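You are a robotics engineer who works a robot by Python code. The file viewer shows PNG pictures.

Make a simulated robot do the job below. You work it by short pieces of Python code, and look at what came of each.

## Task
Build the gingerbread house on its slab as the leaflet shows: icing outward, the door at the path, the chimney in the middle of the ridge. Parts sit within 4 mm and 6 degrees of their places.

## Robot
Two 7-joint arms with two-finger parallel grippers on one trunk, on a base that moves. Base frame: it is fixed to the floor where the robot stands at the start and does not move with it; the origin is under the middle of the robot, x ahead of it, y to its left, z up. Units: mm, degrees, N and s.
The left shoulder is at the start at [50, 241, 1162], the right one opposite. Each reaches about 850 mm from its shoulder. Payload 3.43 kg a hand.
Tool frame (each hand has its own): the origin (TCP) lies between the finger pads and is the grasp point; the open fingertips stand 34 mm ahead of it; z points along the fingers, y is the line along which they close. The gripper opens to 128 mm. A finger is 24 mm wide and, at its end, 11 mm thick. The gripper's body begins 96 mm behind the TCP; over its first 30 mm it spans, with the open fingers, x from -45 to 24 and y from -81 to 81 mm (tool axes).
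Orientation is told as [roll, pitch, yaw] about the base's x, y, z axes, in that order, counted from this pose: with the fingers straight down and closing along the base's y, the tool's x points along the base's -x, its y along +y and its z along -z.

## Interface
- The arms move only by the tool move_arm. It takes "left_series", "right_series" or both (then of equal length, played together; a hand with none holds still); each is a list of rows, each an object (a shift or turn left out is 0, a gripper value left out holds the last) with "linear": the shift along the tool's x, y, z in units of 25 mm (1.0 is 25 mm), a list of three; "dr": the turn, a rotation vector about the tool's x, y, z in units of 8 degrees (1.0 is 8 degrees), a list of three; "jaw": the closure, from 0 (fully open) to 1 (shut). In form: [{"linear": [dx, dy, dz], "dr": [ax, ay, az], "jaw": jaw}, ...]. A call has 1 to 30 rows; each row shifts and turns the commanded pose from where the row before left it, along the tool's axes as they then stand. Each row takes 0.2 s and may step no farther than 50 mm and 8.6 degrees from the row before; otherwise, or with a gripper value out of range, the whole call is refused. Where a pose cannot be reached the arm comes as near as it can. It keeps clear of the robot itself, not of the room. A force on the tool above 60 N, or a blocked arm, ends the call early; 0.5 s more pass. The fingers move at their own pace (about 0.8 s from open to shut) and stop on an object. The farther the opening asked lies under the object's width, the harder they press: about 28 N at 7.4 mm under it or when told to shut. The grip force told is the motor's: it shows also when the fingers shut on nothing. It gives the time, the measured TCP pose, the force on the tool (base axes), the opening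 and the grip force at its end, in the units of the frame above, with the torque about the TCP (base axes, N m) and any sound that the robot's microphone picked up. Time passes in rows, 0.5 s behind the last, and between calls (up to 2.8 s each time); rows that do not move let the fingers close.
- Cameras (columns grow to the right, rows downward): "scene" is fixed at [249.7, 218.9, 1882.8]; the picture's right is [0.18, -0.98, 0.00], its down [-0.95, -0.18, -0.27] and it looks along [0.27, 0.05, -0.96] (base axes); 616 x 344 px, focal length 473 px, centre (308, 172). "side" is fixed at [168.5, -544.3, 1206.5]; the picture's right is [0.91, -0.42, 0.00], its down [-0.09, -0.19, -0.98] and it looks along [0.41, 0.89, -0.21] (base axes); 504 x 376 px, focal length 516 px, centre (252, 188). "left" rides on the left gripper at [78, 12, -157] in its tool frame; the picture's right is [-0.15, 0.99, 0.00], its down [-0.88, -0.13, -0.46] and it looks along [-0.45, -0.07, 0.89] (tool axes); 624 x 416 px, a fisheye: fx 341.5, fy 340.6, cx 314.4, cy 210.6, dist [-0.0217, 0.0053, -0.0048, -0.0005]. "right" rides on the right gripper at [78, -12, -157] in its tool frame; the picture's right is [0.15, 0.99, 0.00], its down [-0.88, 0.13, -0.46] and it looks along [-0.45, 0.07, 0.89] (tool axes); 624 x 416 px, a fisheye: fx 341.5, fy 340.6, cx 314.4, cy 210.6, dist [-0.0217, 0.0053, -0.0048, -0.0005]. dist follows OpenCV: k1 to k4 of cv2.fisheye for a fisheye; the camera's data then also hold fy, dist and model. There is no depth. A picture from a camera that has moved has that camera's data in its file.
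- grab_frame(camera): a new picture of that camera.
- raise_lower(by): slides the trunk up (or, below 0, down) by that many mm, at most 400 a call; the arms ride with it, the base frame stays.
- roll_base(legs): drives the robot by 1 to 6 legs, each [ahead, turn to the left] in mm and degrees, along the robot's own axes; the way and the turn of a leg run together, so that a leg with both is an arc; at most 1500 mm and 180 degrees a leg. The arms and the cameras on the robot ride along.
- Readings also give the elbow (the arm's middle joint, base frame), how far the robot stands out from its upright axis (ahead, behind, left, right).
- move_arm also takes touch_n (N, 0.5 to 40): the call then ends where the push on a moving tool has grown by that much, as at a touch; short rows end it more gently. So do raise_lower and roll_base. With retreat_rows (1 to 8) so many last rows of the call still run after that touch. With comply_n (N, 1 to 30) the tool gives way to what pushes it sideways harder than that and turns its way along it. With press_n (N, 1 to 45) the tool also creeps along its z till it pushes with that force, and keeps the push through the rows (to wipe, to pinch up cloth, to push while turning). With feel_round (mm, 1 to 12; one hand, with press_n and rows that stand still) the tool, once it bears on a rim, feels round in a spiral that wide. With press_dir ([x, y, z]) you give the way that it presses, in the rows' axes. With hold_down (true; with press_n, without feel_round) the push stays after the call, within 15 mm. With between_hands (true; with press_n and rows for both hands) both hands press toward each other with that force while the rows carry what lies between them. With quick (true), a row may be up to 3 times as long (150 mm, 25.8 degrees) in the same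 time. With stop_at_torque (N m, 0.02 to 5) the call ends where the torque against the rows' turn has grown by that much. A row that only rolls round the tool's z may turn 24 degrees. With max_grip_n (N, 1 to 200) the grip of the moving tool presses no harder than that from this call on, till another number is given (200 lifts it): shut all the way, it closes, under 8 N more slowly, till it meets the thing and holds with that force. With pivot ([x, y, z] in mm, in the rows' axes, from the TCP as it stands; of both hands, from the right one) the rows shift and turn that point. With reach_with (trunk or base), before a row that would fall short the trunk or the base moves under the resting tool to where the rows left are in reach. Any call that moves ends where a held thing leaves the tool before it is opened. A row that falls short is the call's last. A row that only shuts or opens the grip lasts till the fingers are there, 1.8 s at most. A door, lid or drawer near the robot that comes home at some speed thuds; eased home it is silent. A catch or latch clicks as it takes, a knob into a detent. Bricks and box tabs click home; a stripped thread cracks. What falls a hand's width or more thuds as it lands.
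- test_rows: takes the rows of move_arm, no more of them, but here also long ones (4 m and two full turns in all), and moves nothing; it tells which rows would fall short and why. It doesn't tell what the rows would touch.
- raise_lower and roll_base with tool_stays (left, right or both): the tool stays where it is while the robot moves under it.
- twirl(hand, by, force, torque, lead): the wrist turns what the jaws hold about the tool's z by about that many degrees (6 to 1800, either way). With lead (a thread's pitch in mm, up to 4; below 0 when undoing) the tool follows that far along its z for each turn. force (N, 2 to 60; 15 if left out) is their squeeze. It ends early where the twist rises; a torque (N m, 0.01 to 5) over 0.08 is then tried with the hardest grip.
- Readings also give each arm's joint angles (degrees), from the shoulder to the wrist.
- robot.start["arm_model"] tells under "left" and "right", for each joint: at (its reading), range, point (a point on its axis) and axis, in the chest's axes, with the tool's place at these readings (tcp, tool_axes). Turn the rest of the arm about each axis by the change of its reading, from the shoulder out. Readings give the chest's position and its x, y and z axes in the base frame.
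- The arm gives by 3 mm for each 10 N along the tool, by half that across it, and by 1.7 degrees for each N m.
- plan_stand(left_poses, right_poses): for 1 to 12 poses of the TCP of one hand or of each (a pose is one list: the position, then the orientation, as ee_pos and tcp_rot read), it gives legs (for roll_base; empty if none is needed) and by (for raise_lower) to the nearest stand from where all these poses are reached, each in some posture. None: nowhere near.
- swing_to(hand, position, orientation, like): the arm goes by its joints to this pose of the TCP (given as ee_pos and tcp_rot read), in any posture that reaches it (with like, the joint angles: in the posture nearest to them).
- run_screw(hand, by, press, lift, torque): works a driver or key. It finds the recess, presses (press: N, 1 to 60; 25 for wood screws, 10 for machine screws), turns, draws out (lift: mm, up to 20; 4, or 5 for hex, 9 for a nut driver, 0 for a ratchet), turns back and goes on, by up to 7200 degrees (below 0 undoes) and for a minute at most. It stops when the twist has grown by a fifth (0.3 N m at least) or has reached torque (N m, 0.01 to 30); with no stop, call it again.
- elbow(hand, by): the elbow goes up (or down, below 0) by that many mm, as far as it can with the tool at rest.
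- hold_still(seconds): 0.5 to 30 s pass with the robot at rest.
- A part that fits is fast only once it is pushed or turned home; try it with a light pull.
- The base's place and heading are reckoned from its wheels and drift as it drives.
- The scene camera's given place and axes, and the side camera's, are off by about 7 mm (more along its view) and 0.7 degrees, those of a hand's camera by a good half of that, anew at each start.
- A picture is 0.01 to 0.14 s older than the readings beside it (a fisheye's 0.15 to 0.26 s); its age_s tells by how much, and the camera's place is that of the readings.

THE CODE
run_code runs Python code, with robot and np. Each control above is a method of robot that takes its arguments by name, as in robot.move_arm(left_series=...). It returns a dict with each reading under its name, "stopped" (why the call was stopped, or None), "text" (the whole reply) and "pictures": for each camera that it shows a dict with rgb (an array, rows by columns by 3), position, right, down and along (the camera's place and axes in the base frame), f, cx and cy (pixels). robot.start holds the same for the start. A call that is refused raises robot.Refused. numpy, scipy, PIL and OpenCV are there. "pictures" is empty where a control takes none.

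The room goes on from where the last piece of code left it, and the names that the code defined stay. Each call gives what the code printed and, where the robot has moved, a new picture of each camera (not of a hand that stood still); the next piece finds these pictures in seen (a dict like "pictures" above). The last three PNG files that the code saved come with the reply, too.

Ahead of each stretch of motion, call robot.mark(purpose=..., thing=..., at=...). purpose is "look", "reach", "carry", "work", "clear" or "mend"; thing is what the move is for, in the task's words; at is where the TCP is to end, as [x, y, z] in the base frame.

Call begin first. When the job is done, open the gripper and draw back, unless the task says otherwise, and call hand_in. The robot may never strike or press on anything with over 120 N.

Request:
begin()

```text
The code runs in /workdir/runs/start0.
time: 0.0
left_ee_pos: [206.9, 309.9, 1186.9]
left_tcp_rot: [0.1, 0.1, 0.1]
left_wrist_force: [-0.5, -0.2, 0.0]
left_wrist_torque: [0.0, -0.01, 0.0]
left_opening: 127.9
left_gripper_force: 0.0
left_joint angles: [27.9, 127.2, 17.9, 125.9, -32.7, 102.8, -140.7]
left_elbow: [-23.5, 485.3, 1341.7]
right_ee_pos: [302.6, 35.7, 1194.6]
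right_tcp_rot: [0.0, -0.1, 0.0]
right_wrist_force: [-0.1, 1.1, 1.0]
right_wrist_torque: [0.01, -0.01, 0.0]
right_opening: 127.8
right_gripper_force: 0.0
right_joint angles: [121.9, 4.8, -72.8, 89.5, -56.7, 107.4, -85.1]
right_elbow: [312.9, -245.3, 1328.0]
trunk travel left (down, up): [-333.0, 68.0]
robot x, y, heading: [-0.8, 2.1, 0.1]
stands out: [374.0, 280.0, 559.0, 306.0]
chest position: [-0.3, -0.0, 1162.0]
chest axes: [[1.0, 0.0, 0.0], [0.0, 1.0, 0.0], [0.0, 0.0, 1.0]]
at 0 s; pictures: scene, right, left, side
```

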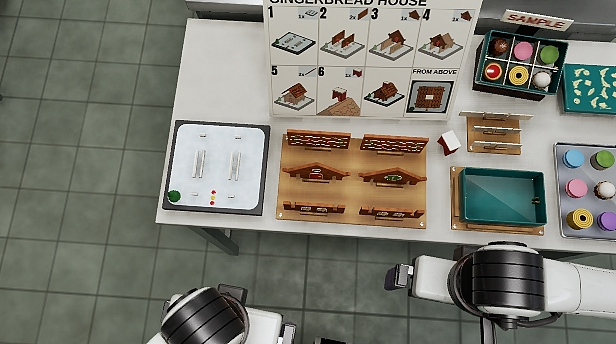

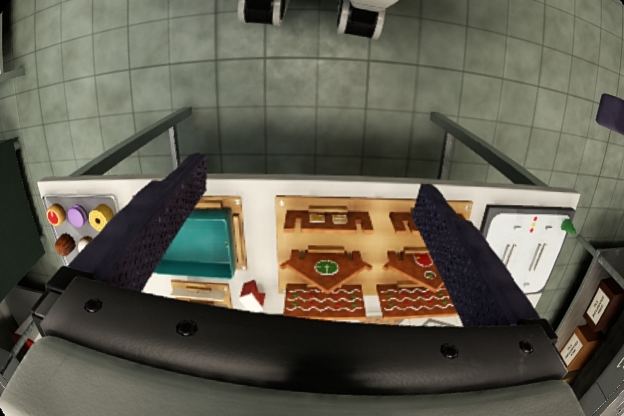

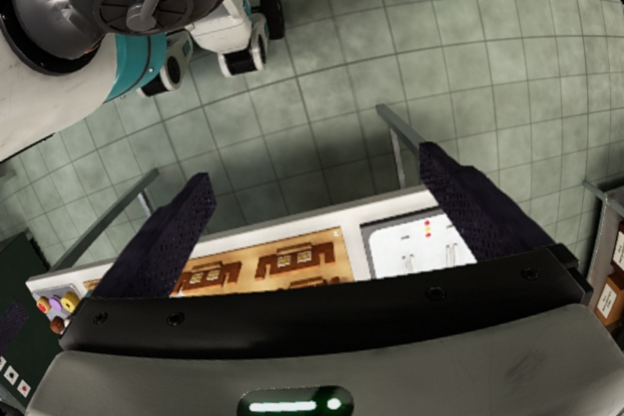

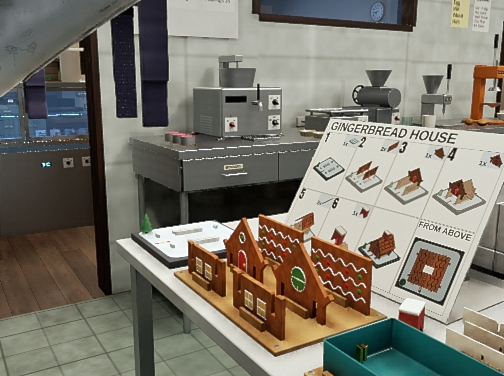

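```python
from PIL import Image
import cv2, json
print(robot.start.keys())
P=robot.start['pictures']
for k,v in P.items():
    print(k,{a:(b if a!='rgb' else b.shape) for a,b in v.items()})
def crop(rgb,box,s,name):
    im=Image.fromarray(rgb).crop(box); im=im.resize((int(im.width*s),int(im.height*s)),Image.LANCZOS); im.save(name)
crop(P['scene']['rgb'],(255,0,475,125),6,'a.png')
crop(P['scene']['rgb'],(155,110,475,230),4.5,'b.png')
crop(P['side']['rgb'],(120,110,504,376),3.6,'c.png')
print(robot.start['arm_model'])
print([m for m in dir(robot) if not m.startswith('_')])
```

```text
dict_keys(['stopped', 'text', 'time', 'left_ee_pos', 'left_tcp_rot', 'left_wrist_force', 'left_wrist_torque', 'left_opening', 'left_gripper_force', 'left_joint angles', 'left_elbow', 'right_ee_pos', 'right_tcp_rot', 'right_wrist_force', 'right_wrist_torque', 'right_opening', 'right_gripper_force', 'right_joint angles', 'right_elbow', 'trunk travel left (down, up)', 'robot x, y, heading', 'stands out', 'chest position', 'chest axes', 'pictures', 'arm_model'])
scene {'position': array([ 249.7,  218.9, 1882.8]), 'right': array([ 0.1832, -0.9831,  0.    ]), 'down': array([-0.9458, -0.1763, -0.2729]), 'along': array([ 0.2683,  0.05  , -0.962 ]), 'f': 472.6, 'cx': 308.0, 'cy': 172.0, 'age_s': 0.042, 'rgb': (344, 616, 3)}
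right {'position': array([ 225.8,   24. , 1352.1]), 'right': array([-1.466e-01,  9.892e-01, -7.000e-04]), 'down': array([0.8807, 0.1309, 0.4552]), 'along': array([ 0.4504,  0.0661, -0.8904]), 'f': 341.5, 'cx': 314.4, 'cy': 210.6, 'fy': 340.6, 'dist': array([-0.0217,  0.0053, -0.0048, -0.0005]), 'model': 'fisheye', 'age_s': 0.234, 'rgb': (416, 624, 3)}
left {'position': array([ 130.7,  321.3, 1342.3]), 'right': array([ 1.473e-01,  9.891e-01, -3.000e-04]), 'down': array([ 0.8798, -0.1309,  0.4569]), 'along': array([ 0.4519, -0.0676, -0.8896]), 'f': 341.5, 'cx': 314.4, 'cy': 210.6, 'fy': 340.6, 'dist': array([-0.0217,  0.0053, -0.0048, -0.0005]), 'model': 'fisheye', 'age_s': 0.178, 'rgb': (416, 624, 3)}
side {'position': array([ 168.5, -544.3, 1206.5]), 'right': array([ 0.9076, -0.4199,  0.    ]), 'down': array([-0.0861, -0.1862, -0.9787]), 'along': array([ 0.4109,  0.8883, -0.2052]), 'f': 516.5, 'cx': 252.0, 'cy': 188.0, 'age_s': 0.083, 'rgb': (376, 504, 3)}
{'left': {'at': [27.87, 127.21, 17.89, 125.92, -32.68, 102.77, -140.7], 'range': [[-66.0, 170.0], [-23.0, 147.0], [-147.0, 147.0], [2.0, 144.0], [-164.0, 164.0], [-115.0, 115.0], [-172.0, 172.0]], 'point': [[50.0, 176.7, 0.0], [50.0, 241.1, 0.0], [23.7, 315.2, 49.7], [-23.1, 484.3, 179.0], [53.3, 435.7, 216.6], [207.2, 309.7, 261.9], [207.3, 309.7, 206.9]], 'axis': [[0.0, -1.0, 0.0], [0.884, 0.0, 0.4674], [0.2827, -0.7964, -0.5346], [0.6258, 0.5755, -0.5265], [-0.7546, 0.6177, -0.2217], [0.6334, 0.7738, 0.0], [-0.0005, 0.0004, 1.0]], 'slides': [False, False, False, False, False, False, False], 'tcp': [207.4, 309.6, 25.9], 'tool_axes': [[-1.0, 0.0, -0.0005], [0.0, 1.0, -0.0004], [0.0005, -0.0004, -1.0]]}, 'right': {'at': [121.93, 4.77, -72.75, 89.49, -56.67, 107.36, -85.09], 'range': [[-66.0, 170.0], [-23.0, 147.0], [-147.0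, 147.0], [2.0, 144.0], [-164.0, 164.0], [-115.0, 115.0], [-172.0, 172.0]], 'point': [[50.0, -176.8, 0.0], [50.0, -241.2, 0.0], [128.7, -248.9, 49.0], [310.4, -247.9, 169.2], [319.5, -158.5, 208.4], [302.8, 35.5, 269.2], [302.8, 35.5, 214.2]], 'axis': [[0.0, -1.0, 0.0], [0.5289, 0.0, -0.8487], [0.8458, -0.0832, 0.527], [-0.526, -0.2954, 0.7975], [-0.0818, 0.9509, 0.2984], [-0.9963, -0.0857, 0.0001], [-0.0001, 0.0001, -1.0]], 'slides': [False, False, False, False, False, False, False], 'tcp': [302.8, 35.6, 33.2], 'tool_axes': [[-1.0, -0.0001, 0.0001], [-0.0001, 1.0, 0.0001], [-0.0001, 0.0001, -1.0]]}}
['Refused', 'start']
at 0 s; pictures: a.png, b.png, c.png
```

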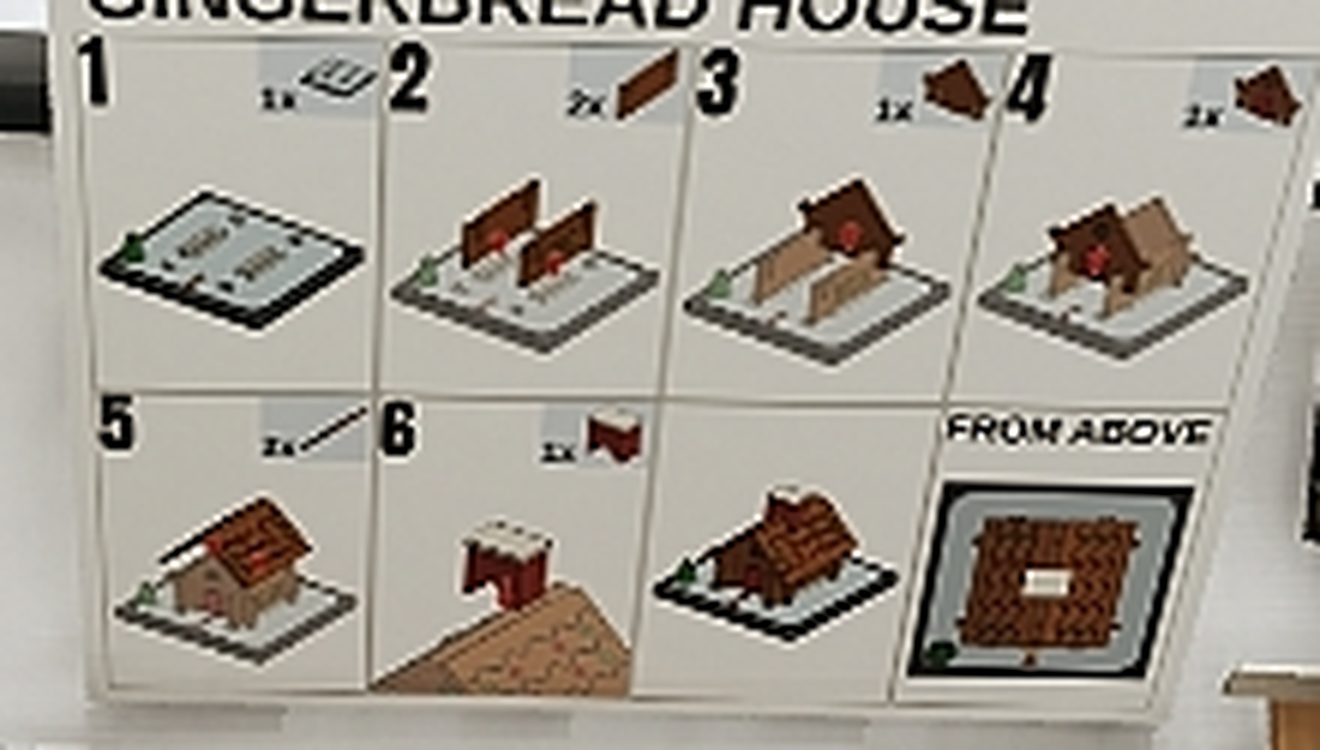

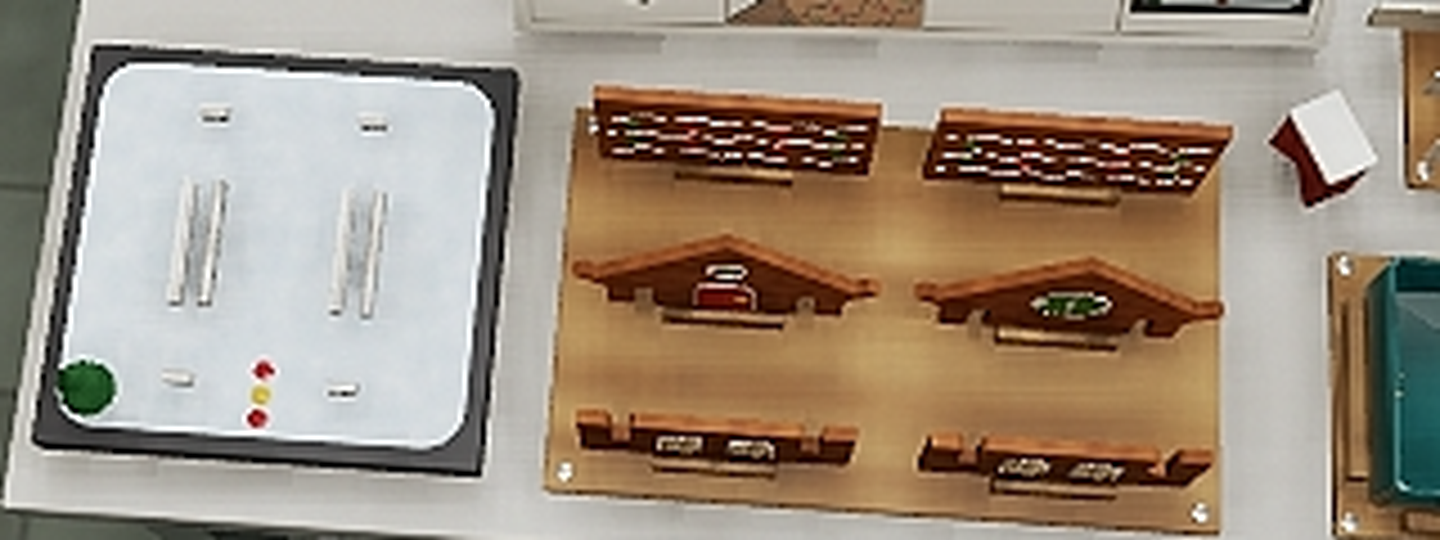

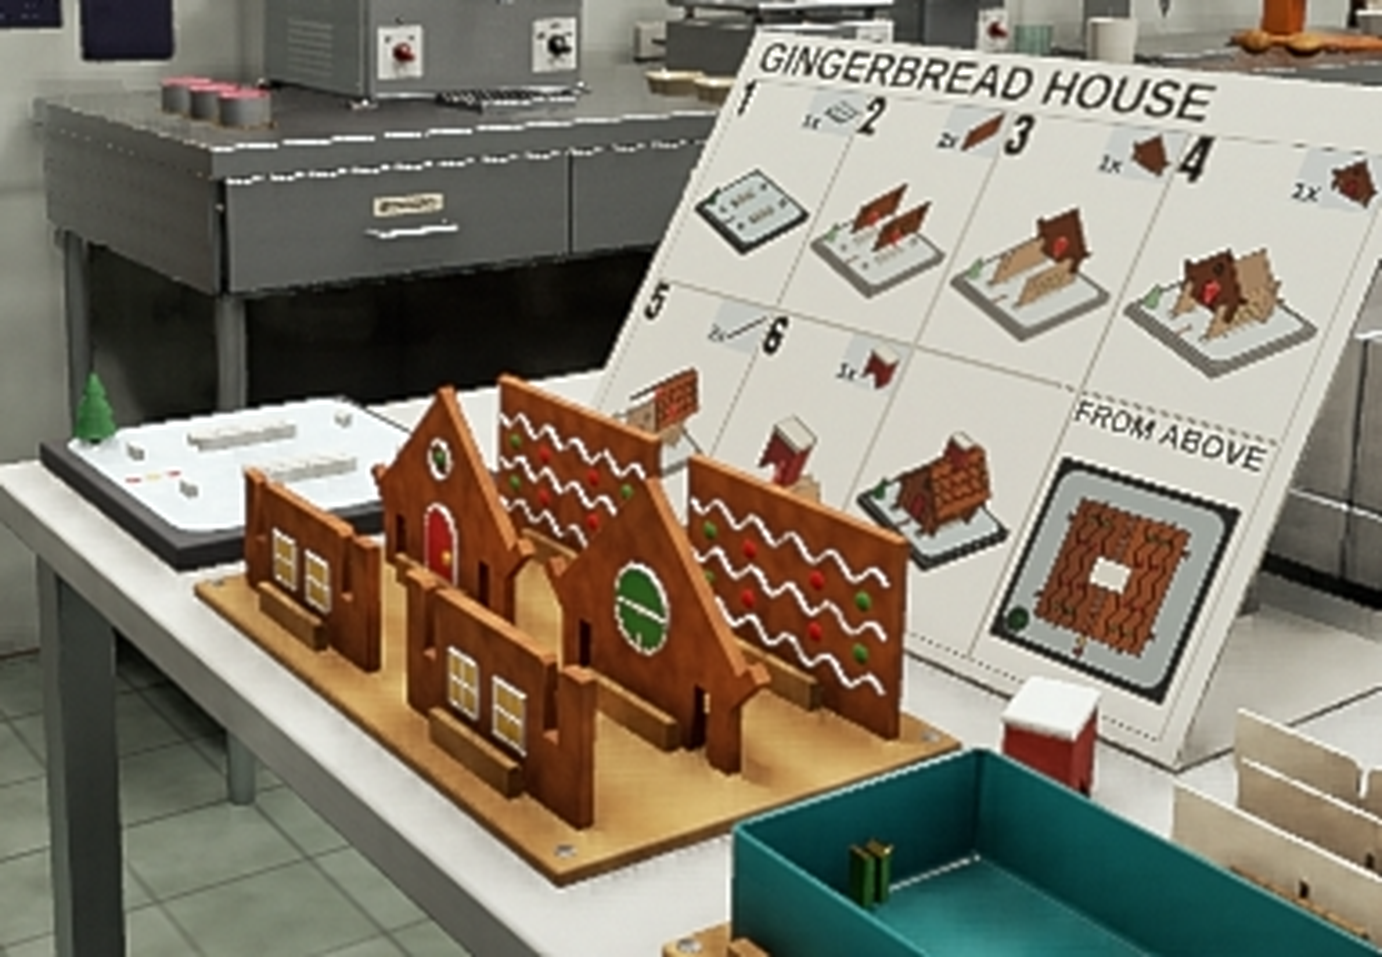

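```python
def avg(cam,n=8):
    fr=[robot.grab_frame(camera=cam) for i in range(n)]
    p=dict(fr[0]['pictures'][cam]); p['rgb']=np.mean([f['pictures'][cam]['rgb'].astype(float) for f in fr],0).round().astype(np.uint8)
    return p
A0={c:avg(c) for c in ['scene','side','right','left']}
crop(A0['side']['rgb'],(280,115,504,330),6,'a.png')
crop(A0['side']['rgb'],(180,200,390,365),7,'b.png')
crop(A0['right']['rgb'],(230,180,590,330),4.2,'c.png')
```

```text
at 0 s; pictures: a.png, b.png, c.png
```

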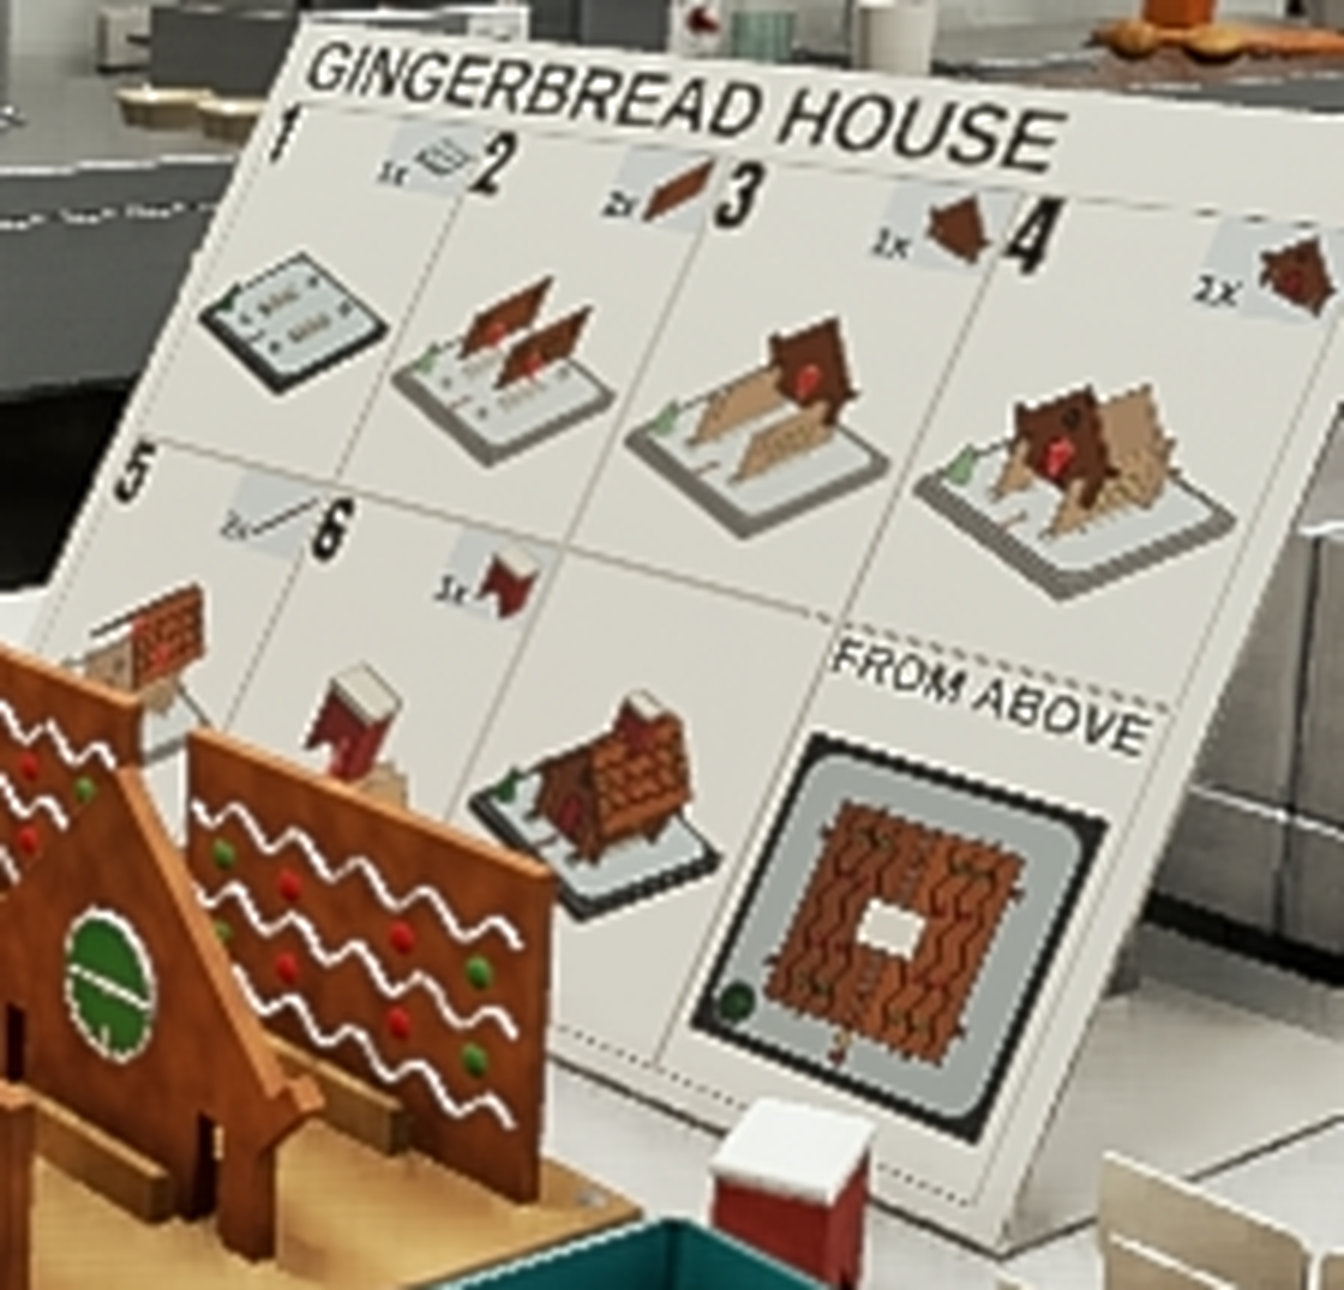

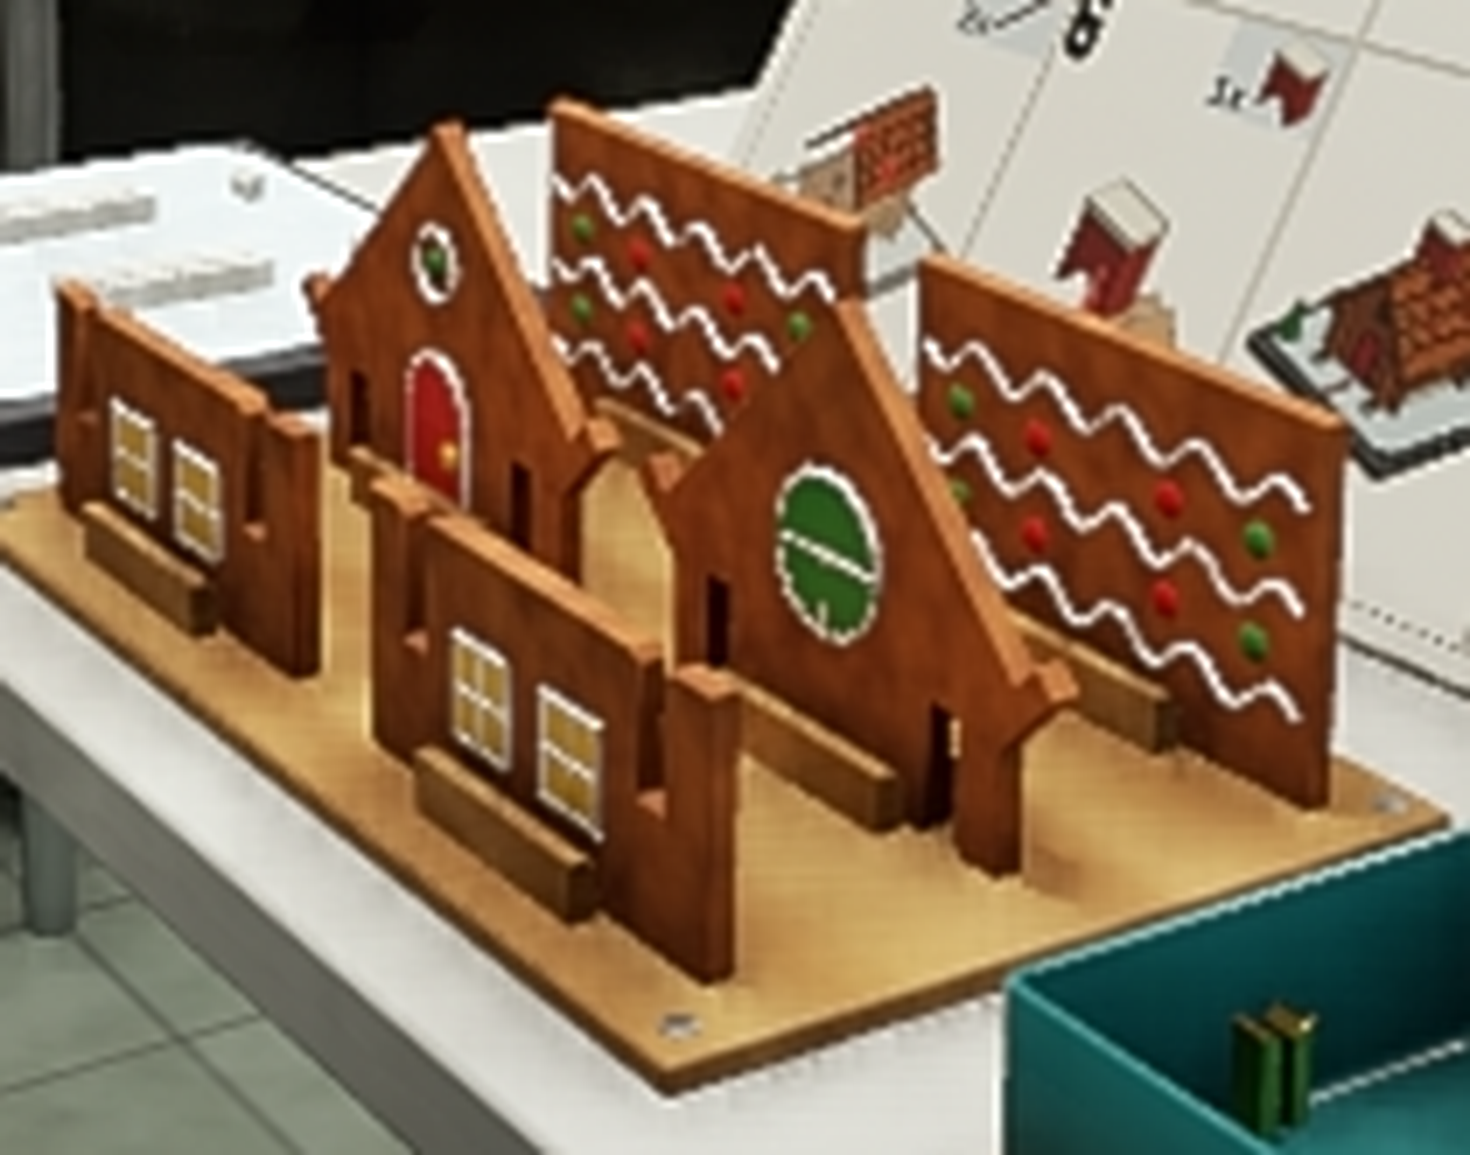

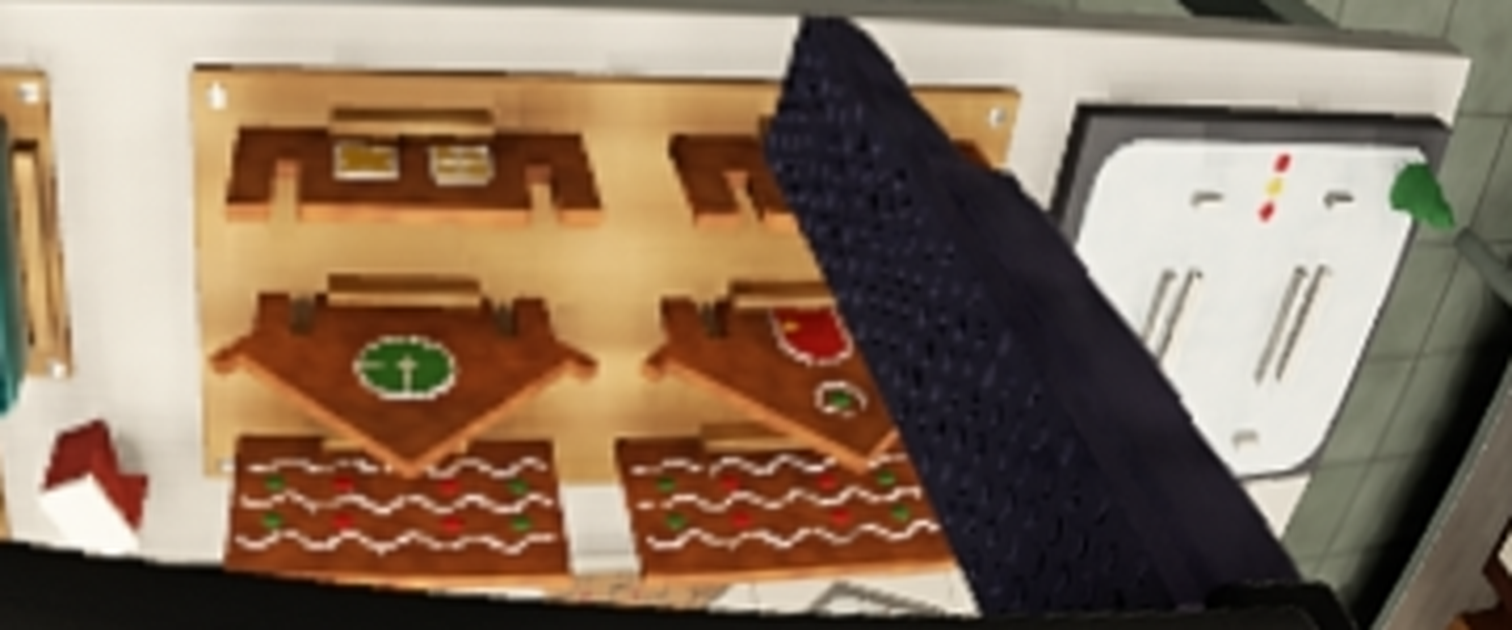

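```python
from scipy.spatial.transform import Rotation as Rot
from scipy.optimize import least_squares
from PIL import ImageDraw
np.set_printoptions(precision=2,suppress=True,linewidth=160)
def camR(p):
    R=np.array([p['right'],p['down'],p['along']],float).T
    u,s,vt=np.linalg.svd(R); return u@vt
def proj(p,X):
    X=np.atleast_2d(np.array(X,float)); c=(X-p['position'])@camR(p)
    if 'dist' in p:
        r=np.hypot(c[:,0],c[:,1])+1e-12; th=np.arctan2(r,c[:,2]); k=p['dist']
        td=th*(1+k[0]*th**2+k[1]*th**4+k[2]*th**6+k[3]*th**8)
        return np.c_[p['f']*td*c[:,0]/r+p['cx'],p['fy']*td*c[:,1]/r+p['cy']]
    return np.c_[p['f']*c[:,0]/c[:,2]+p['cx'],p['f']*c[:,1]/c[:,2]+p['cy']]
def ray(p,uv):
    if 'dist' in p:
        x=(uv[0]-p['cx'])/p['f']; y=(uv[1]-p['cy'])/p['fy']; td=np.hypot(x,y)+1e-12; th=td; k=p['dist']
        for i in range(20): th=td/(1+k[0]*th**2+k[1]*th**4+k[2]*th**6+k[3]*th**8)
        d=np.array([np.sin(th)*x/td,np.sin(th)*y/td,np.cos(th)])
    else:
        d=np.array([(uv[0]-p['cx'])/p['f'],(uv[1]-p['cy'])/p['f'],1]); d/=np.linalg.norm(d)
    return camR(p)@d
def onz(p,uv,z):
    d=ray(p,uv); return p['position']+d*(z-p['position'][2])/d[2]
def tri(obs):
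    A=np.zeros((3,3));b=np.zeros(3)
    for p,uv in obs:
        d=ray(p,uv);M=np.eye(3)-np.outer(d,d);A+=M;b+=M@p['position']
    X=np.linalg.solve(A,b)
    return X,[ (proj(p,X)[0]-uv).round(1) for p,uv in obs]
def gcrop(rgb,box,s,name,step=10,lines=None,pts=None):
    im=Image.fromarray(rgb).crop(box); im=im.resize((int(im.width*s),int(im.height*s)),Image.BICUBIC); d=ImageDraw.Draw(im)
    if step:
      for x in range((box[0]//step+1)*step,box[2],step):
        d.line([((x-box[0])*s,0),((x-box[0])*s,8)],fill=(0,0,255)); d.text(((x-box[0])*s+2,8),str(x),fill=(0,0,255))
      for y in range((box[1]//step+1)*step,box[3],step):
        d.line([(0,(y-box[1])*s),(8,(y-box[1])*s)],fill=(0,0,255)); d.text((10,(y-box[1])*s-4),str(y),fill=(0,0,255))
    for L in lines or []:
        d.line([((u-box[0])*s,(v-box[1])*s) for u,v in L],fill=(0,255,255),width=1)
    for u,v in (pts if pts is not None else []):
        x,y=(u-box[0])*s,(v-box[1])*s; d.ellipse([x-2,y-2,x+2,y+2],outline=(0,255,0))
    im.save(name)
sc=lambda x,y:np.array([155+x/4.5,110+y/4.5]); sd=lambda x,y:np.array([180+x/7,200+y/7]); rt=lambda x,y:np.array([230+x/4.2,180+y/4.2])
sd2=lambda x,y:np.array([120+x/3.6,110+y/3.6])
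S,D,Rr,Ll=A0['scene'],A0['side'],A0['right'],A0['left']
for n,o in {'screwNR':[(S,sc(1200,513)),(D,sd(679,1026)),(Rr,rt(217,96))],
 'screwNL':[(S,sc(565,471)),(D,sd2(214,582)),(Rr,rt(997,116))],
 'apexBack':[(S,sc(1092,260)),(D,sd(849,302)),(Rr,rt(410,473))],
 'apexDoor':[(S,sc(729,238)),(D,sd(450,125)),(Rr,rt(865,468))],
 'wallR_topR':[(S,sc(1213,458)),(D,sd(725,690)),(Rr,rt(226,212))],
 'wallR_topL':[(S,sc(927,439)),(D,sd(385,477)),(Rr,rt(602,215))],
 'slabNR':[(S,sc(482,470)),(D,sd2(182,545)),(Rr,rt(1085,113))],
 'slabNL':[(S,sc(32,440)),(D,sd2(40,441)),(Rr,rt(1452,128))],
 'tablecorner':[(S,sc(3,507)),(D,sd2(-12,466)),(Rr,rt(1470,58))],
 'yellow':[(S,sc(261,394)),(D,sd2(155,477)),(Rr,rt(1274,187))],
 'roofR_topR':[(S,sc(1232,131)),(D,sd(1337,420))],
 'roofL_topL':[(S,sc(595,91)),(D,sd(562,100))],
 }.items(): print(n,*tri(o))
gcrop(S['rgb'],(158,115,278,222),11,'a.png')
gcrop(S['rgb'],(272,122,362,226),12,'b.png')
gcrop(S['rgb'],(352,122,468,232),12,'c.png')
```

```text
screwNR [463.44   7.4  863.44] [array([-0. ,  0.1]), array([ 2.3, -1.3]), array([ 0.7, -1.9])]
screwNL [424.69 314.86 867.53] [array([-1.2,  0.8]), array([ 2. , -1.2]), array([-1. , -1.3])]
apexBack [545.77  91.12 970.74] [array([-0.2, -0. ]), array([ 1.6, -1.4]), array([ 0.3, -2. ])]
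apexDoor [525.09 253.93 972.52] [array([-1. ,  0.1]), array([ 1.1, -1.5]), array([-1.1, -1.9])]
wallR_topR [477.19  17.21 924.72] [array([0., 0.]), array([ 2. , -1.3]), array([ 0.7, -2. ])]
wallR_topL [461.58 146.99 924.26] [array([0.1, 0.2]), array([ 1.2, -0.5]), array([ 0.6, -0.9])]
slabNR [416.82 352.82 874.52] [array([-0.9,  0.8]), array([ 0.6, -0.5]), array([-1. ,  0.1])]
slabNL [389.78 569.73 876.65] [array([-1.6,  1.3]), array([ 0.8, -1.2]), array([-1.8, -0.2])]
tablecorner [358.23 579.7  861.53] [array([-1.3,  1. ]), array([ 0.4, -1. ]), array([-1.7, -0. ])]
yellow [433.61 466.43 877.54] [array([-1.3,  0.5]), array([ 0.6, -1.2]), array([-1.7, -0.7])]
roofR_topR [626.49  32.   949.41] [array([-0.1,  0.1]), array([ 0.2, -0.1])]
roofL_topL [590.17 327.15 951.85] [array([-0.2,  0.3]), array([ 0.4, -0.1])]
at 0 s; pictures: a.png, b.png, c.png
```

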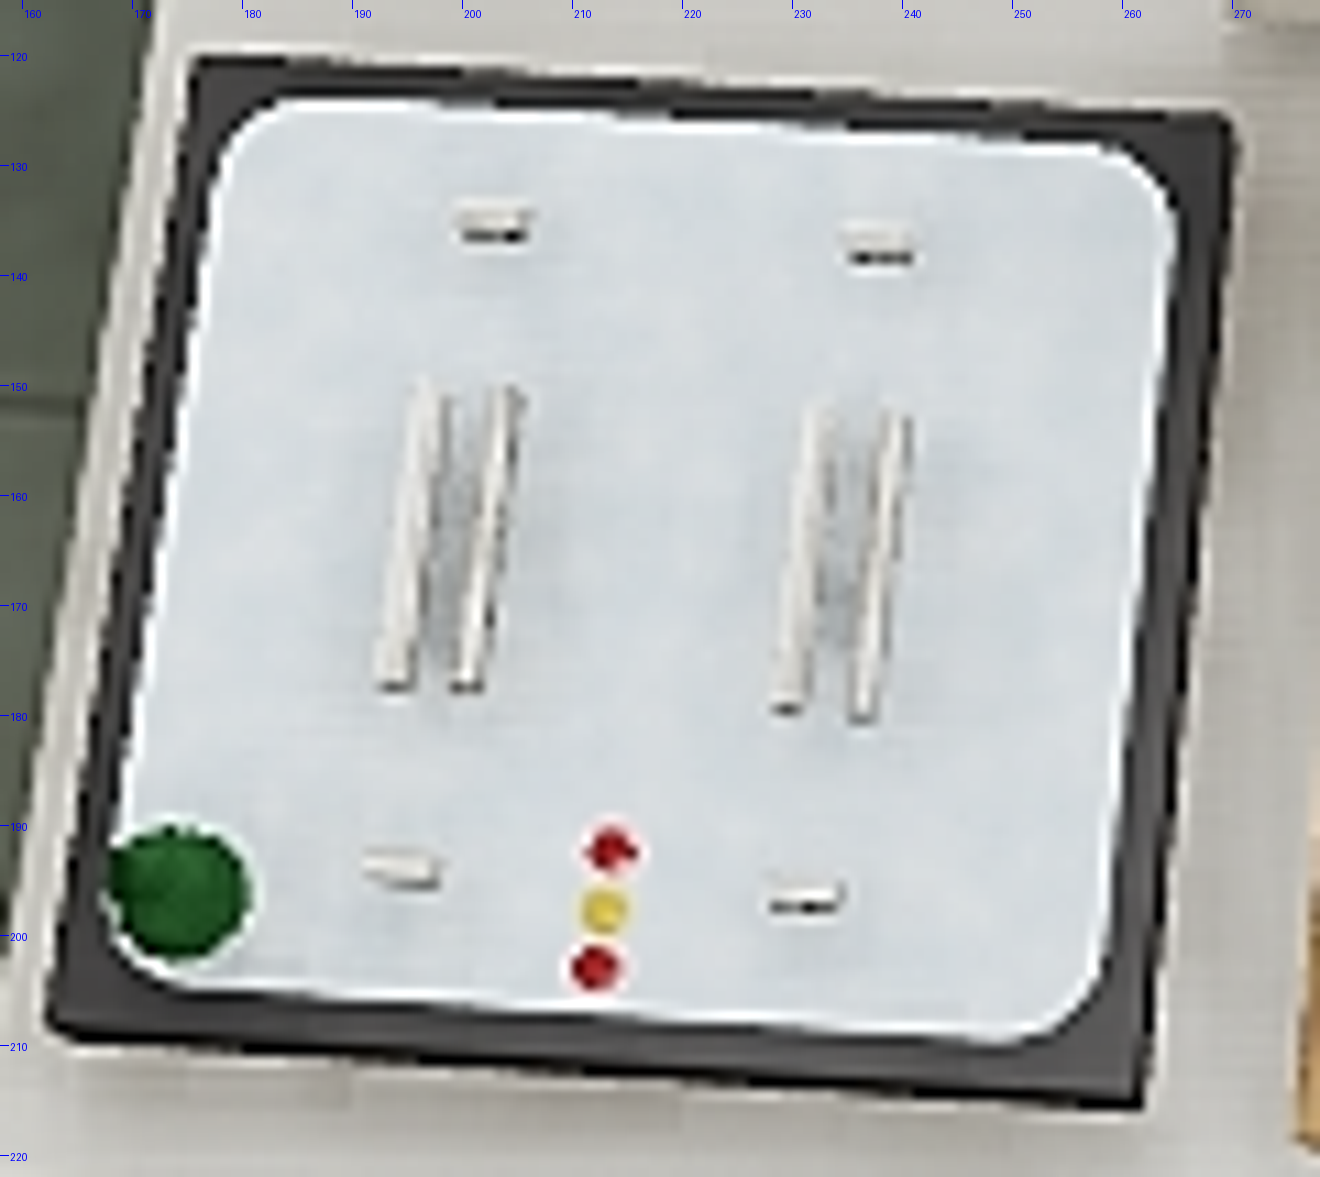

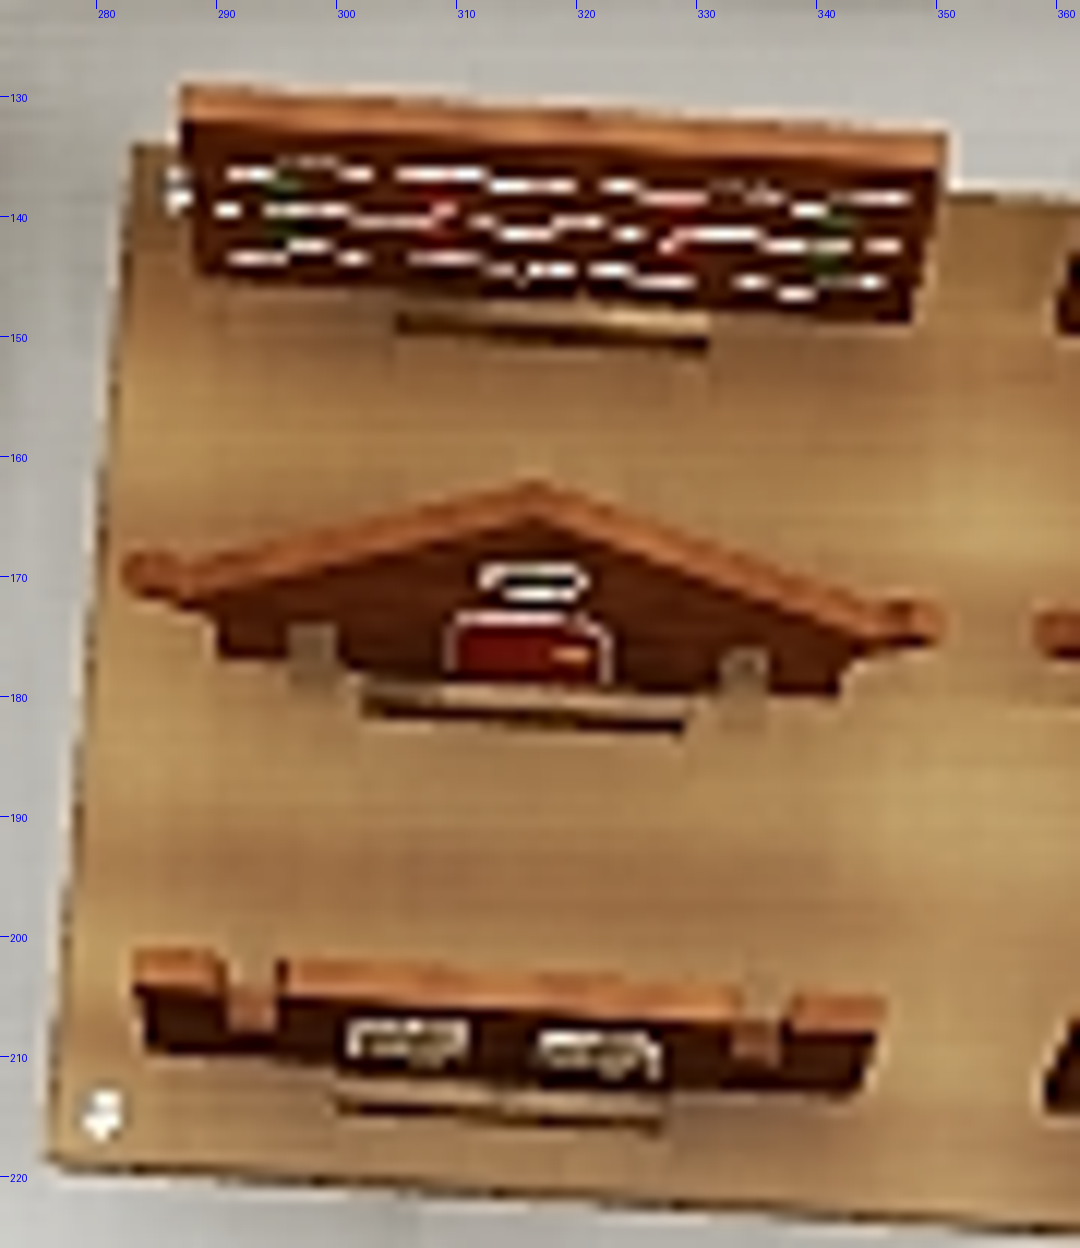

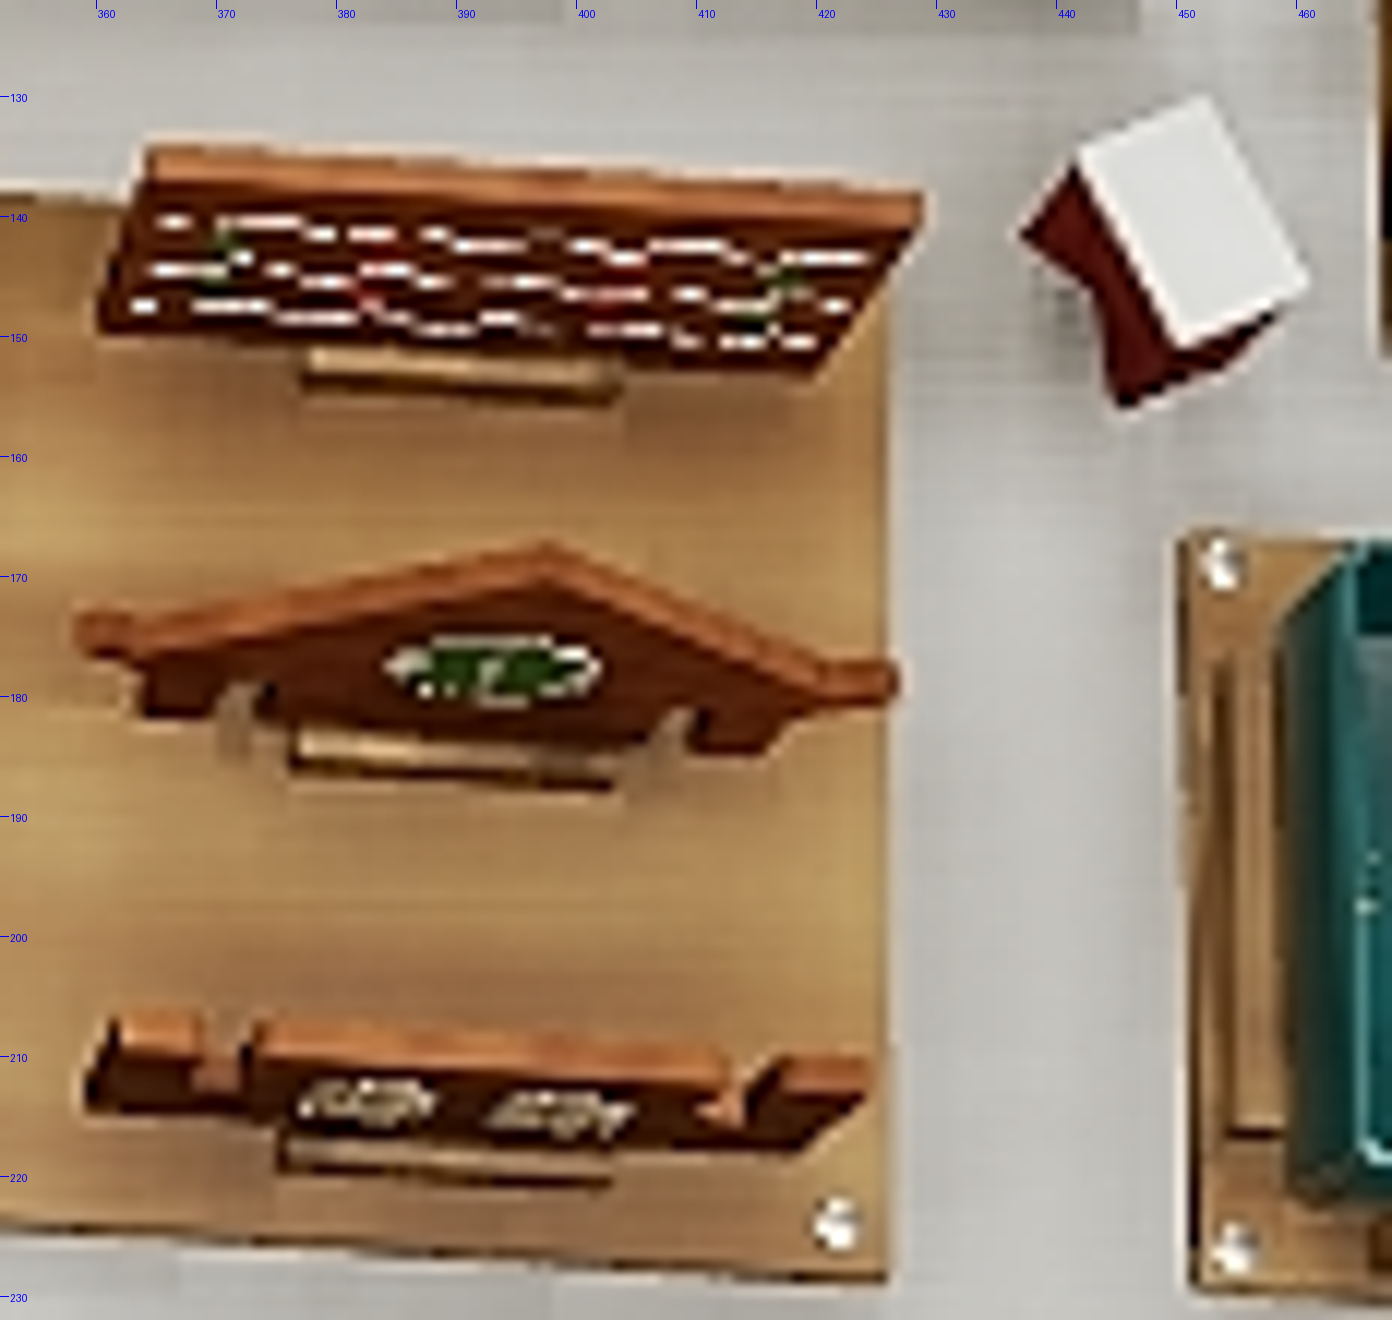

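```python
gcrop(D['rgb'],(225,228,392,362),8.5,'a.png')
gcrop(D['rgb'],(176,205,310,305),10,'b.png')
gcrop(D['rgb'],(112,205,245,280),11,'c.png')
```

```text
at 0 s; pictures: a.png, b.png, c.png
```

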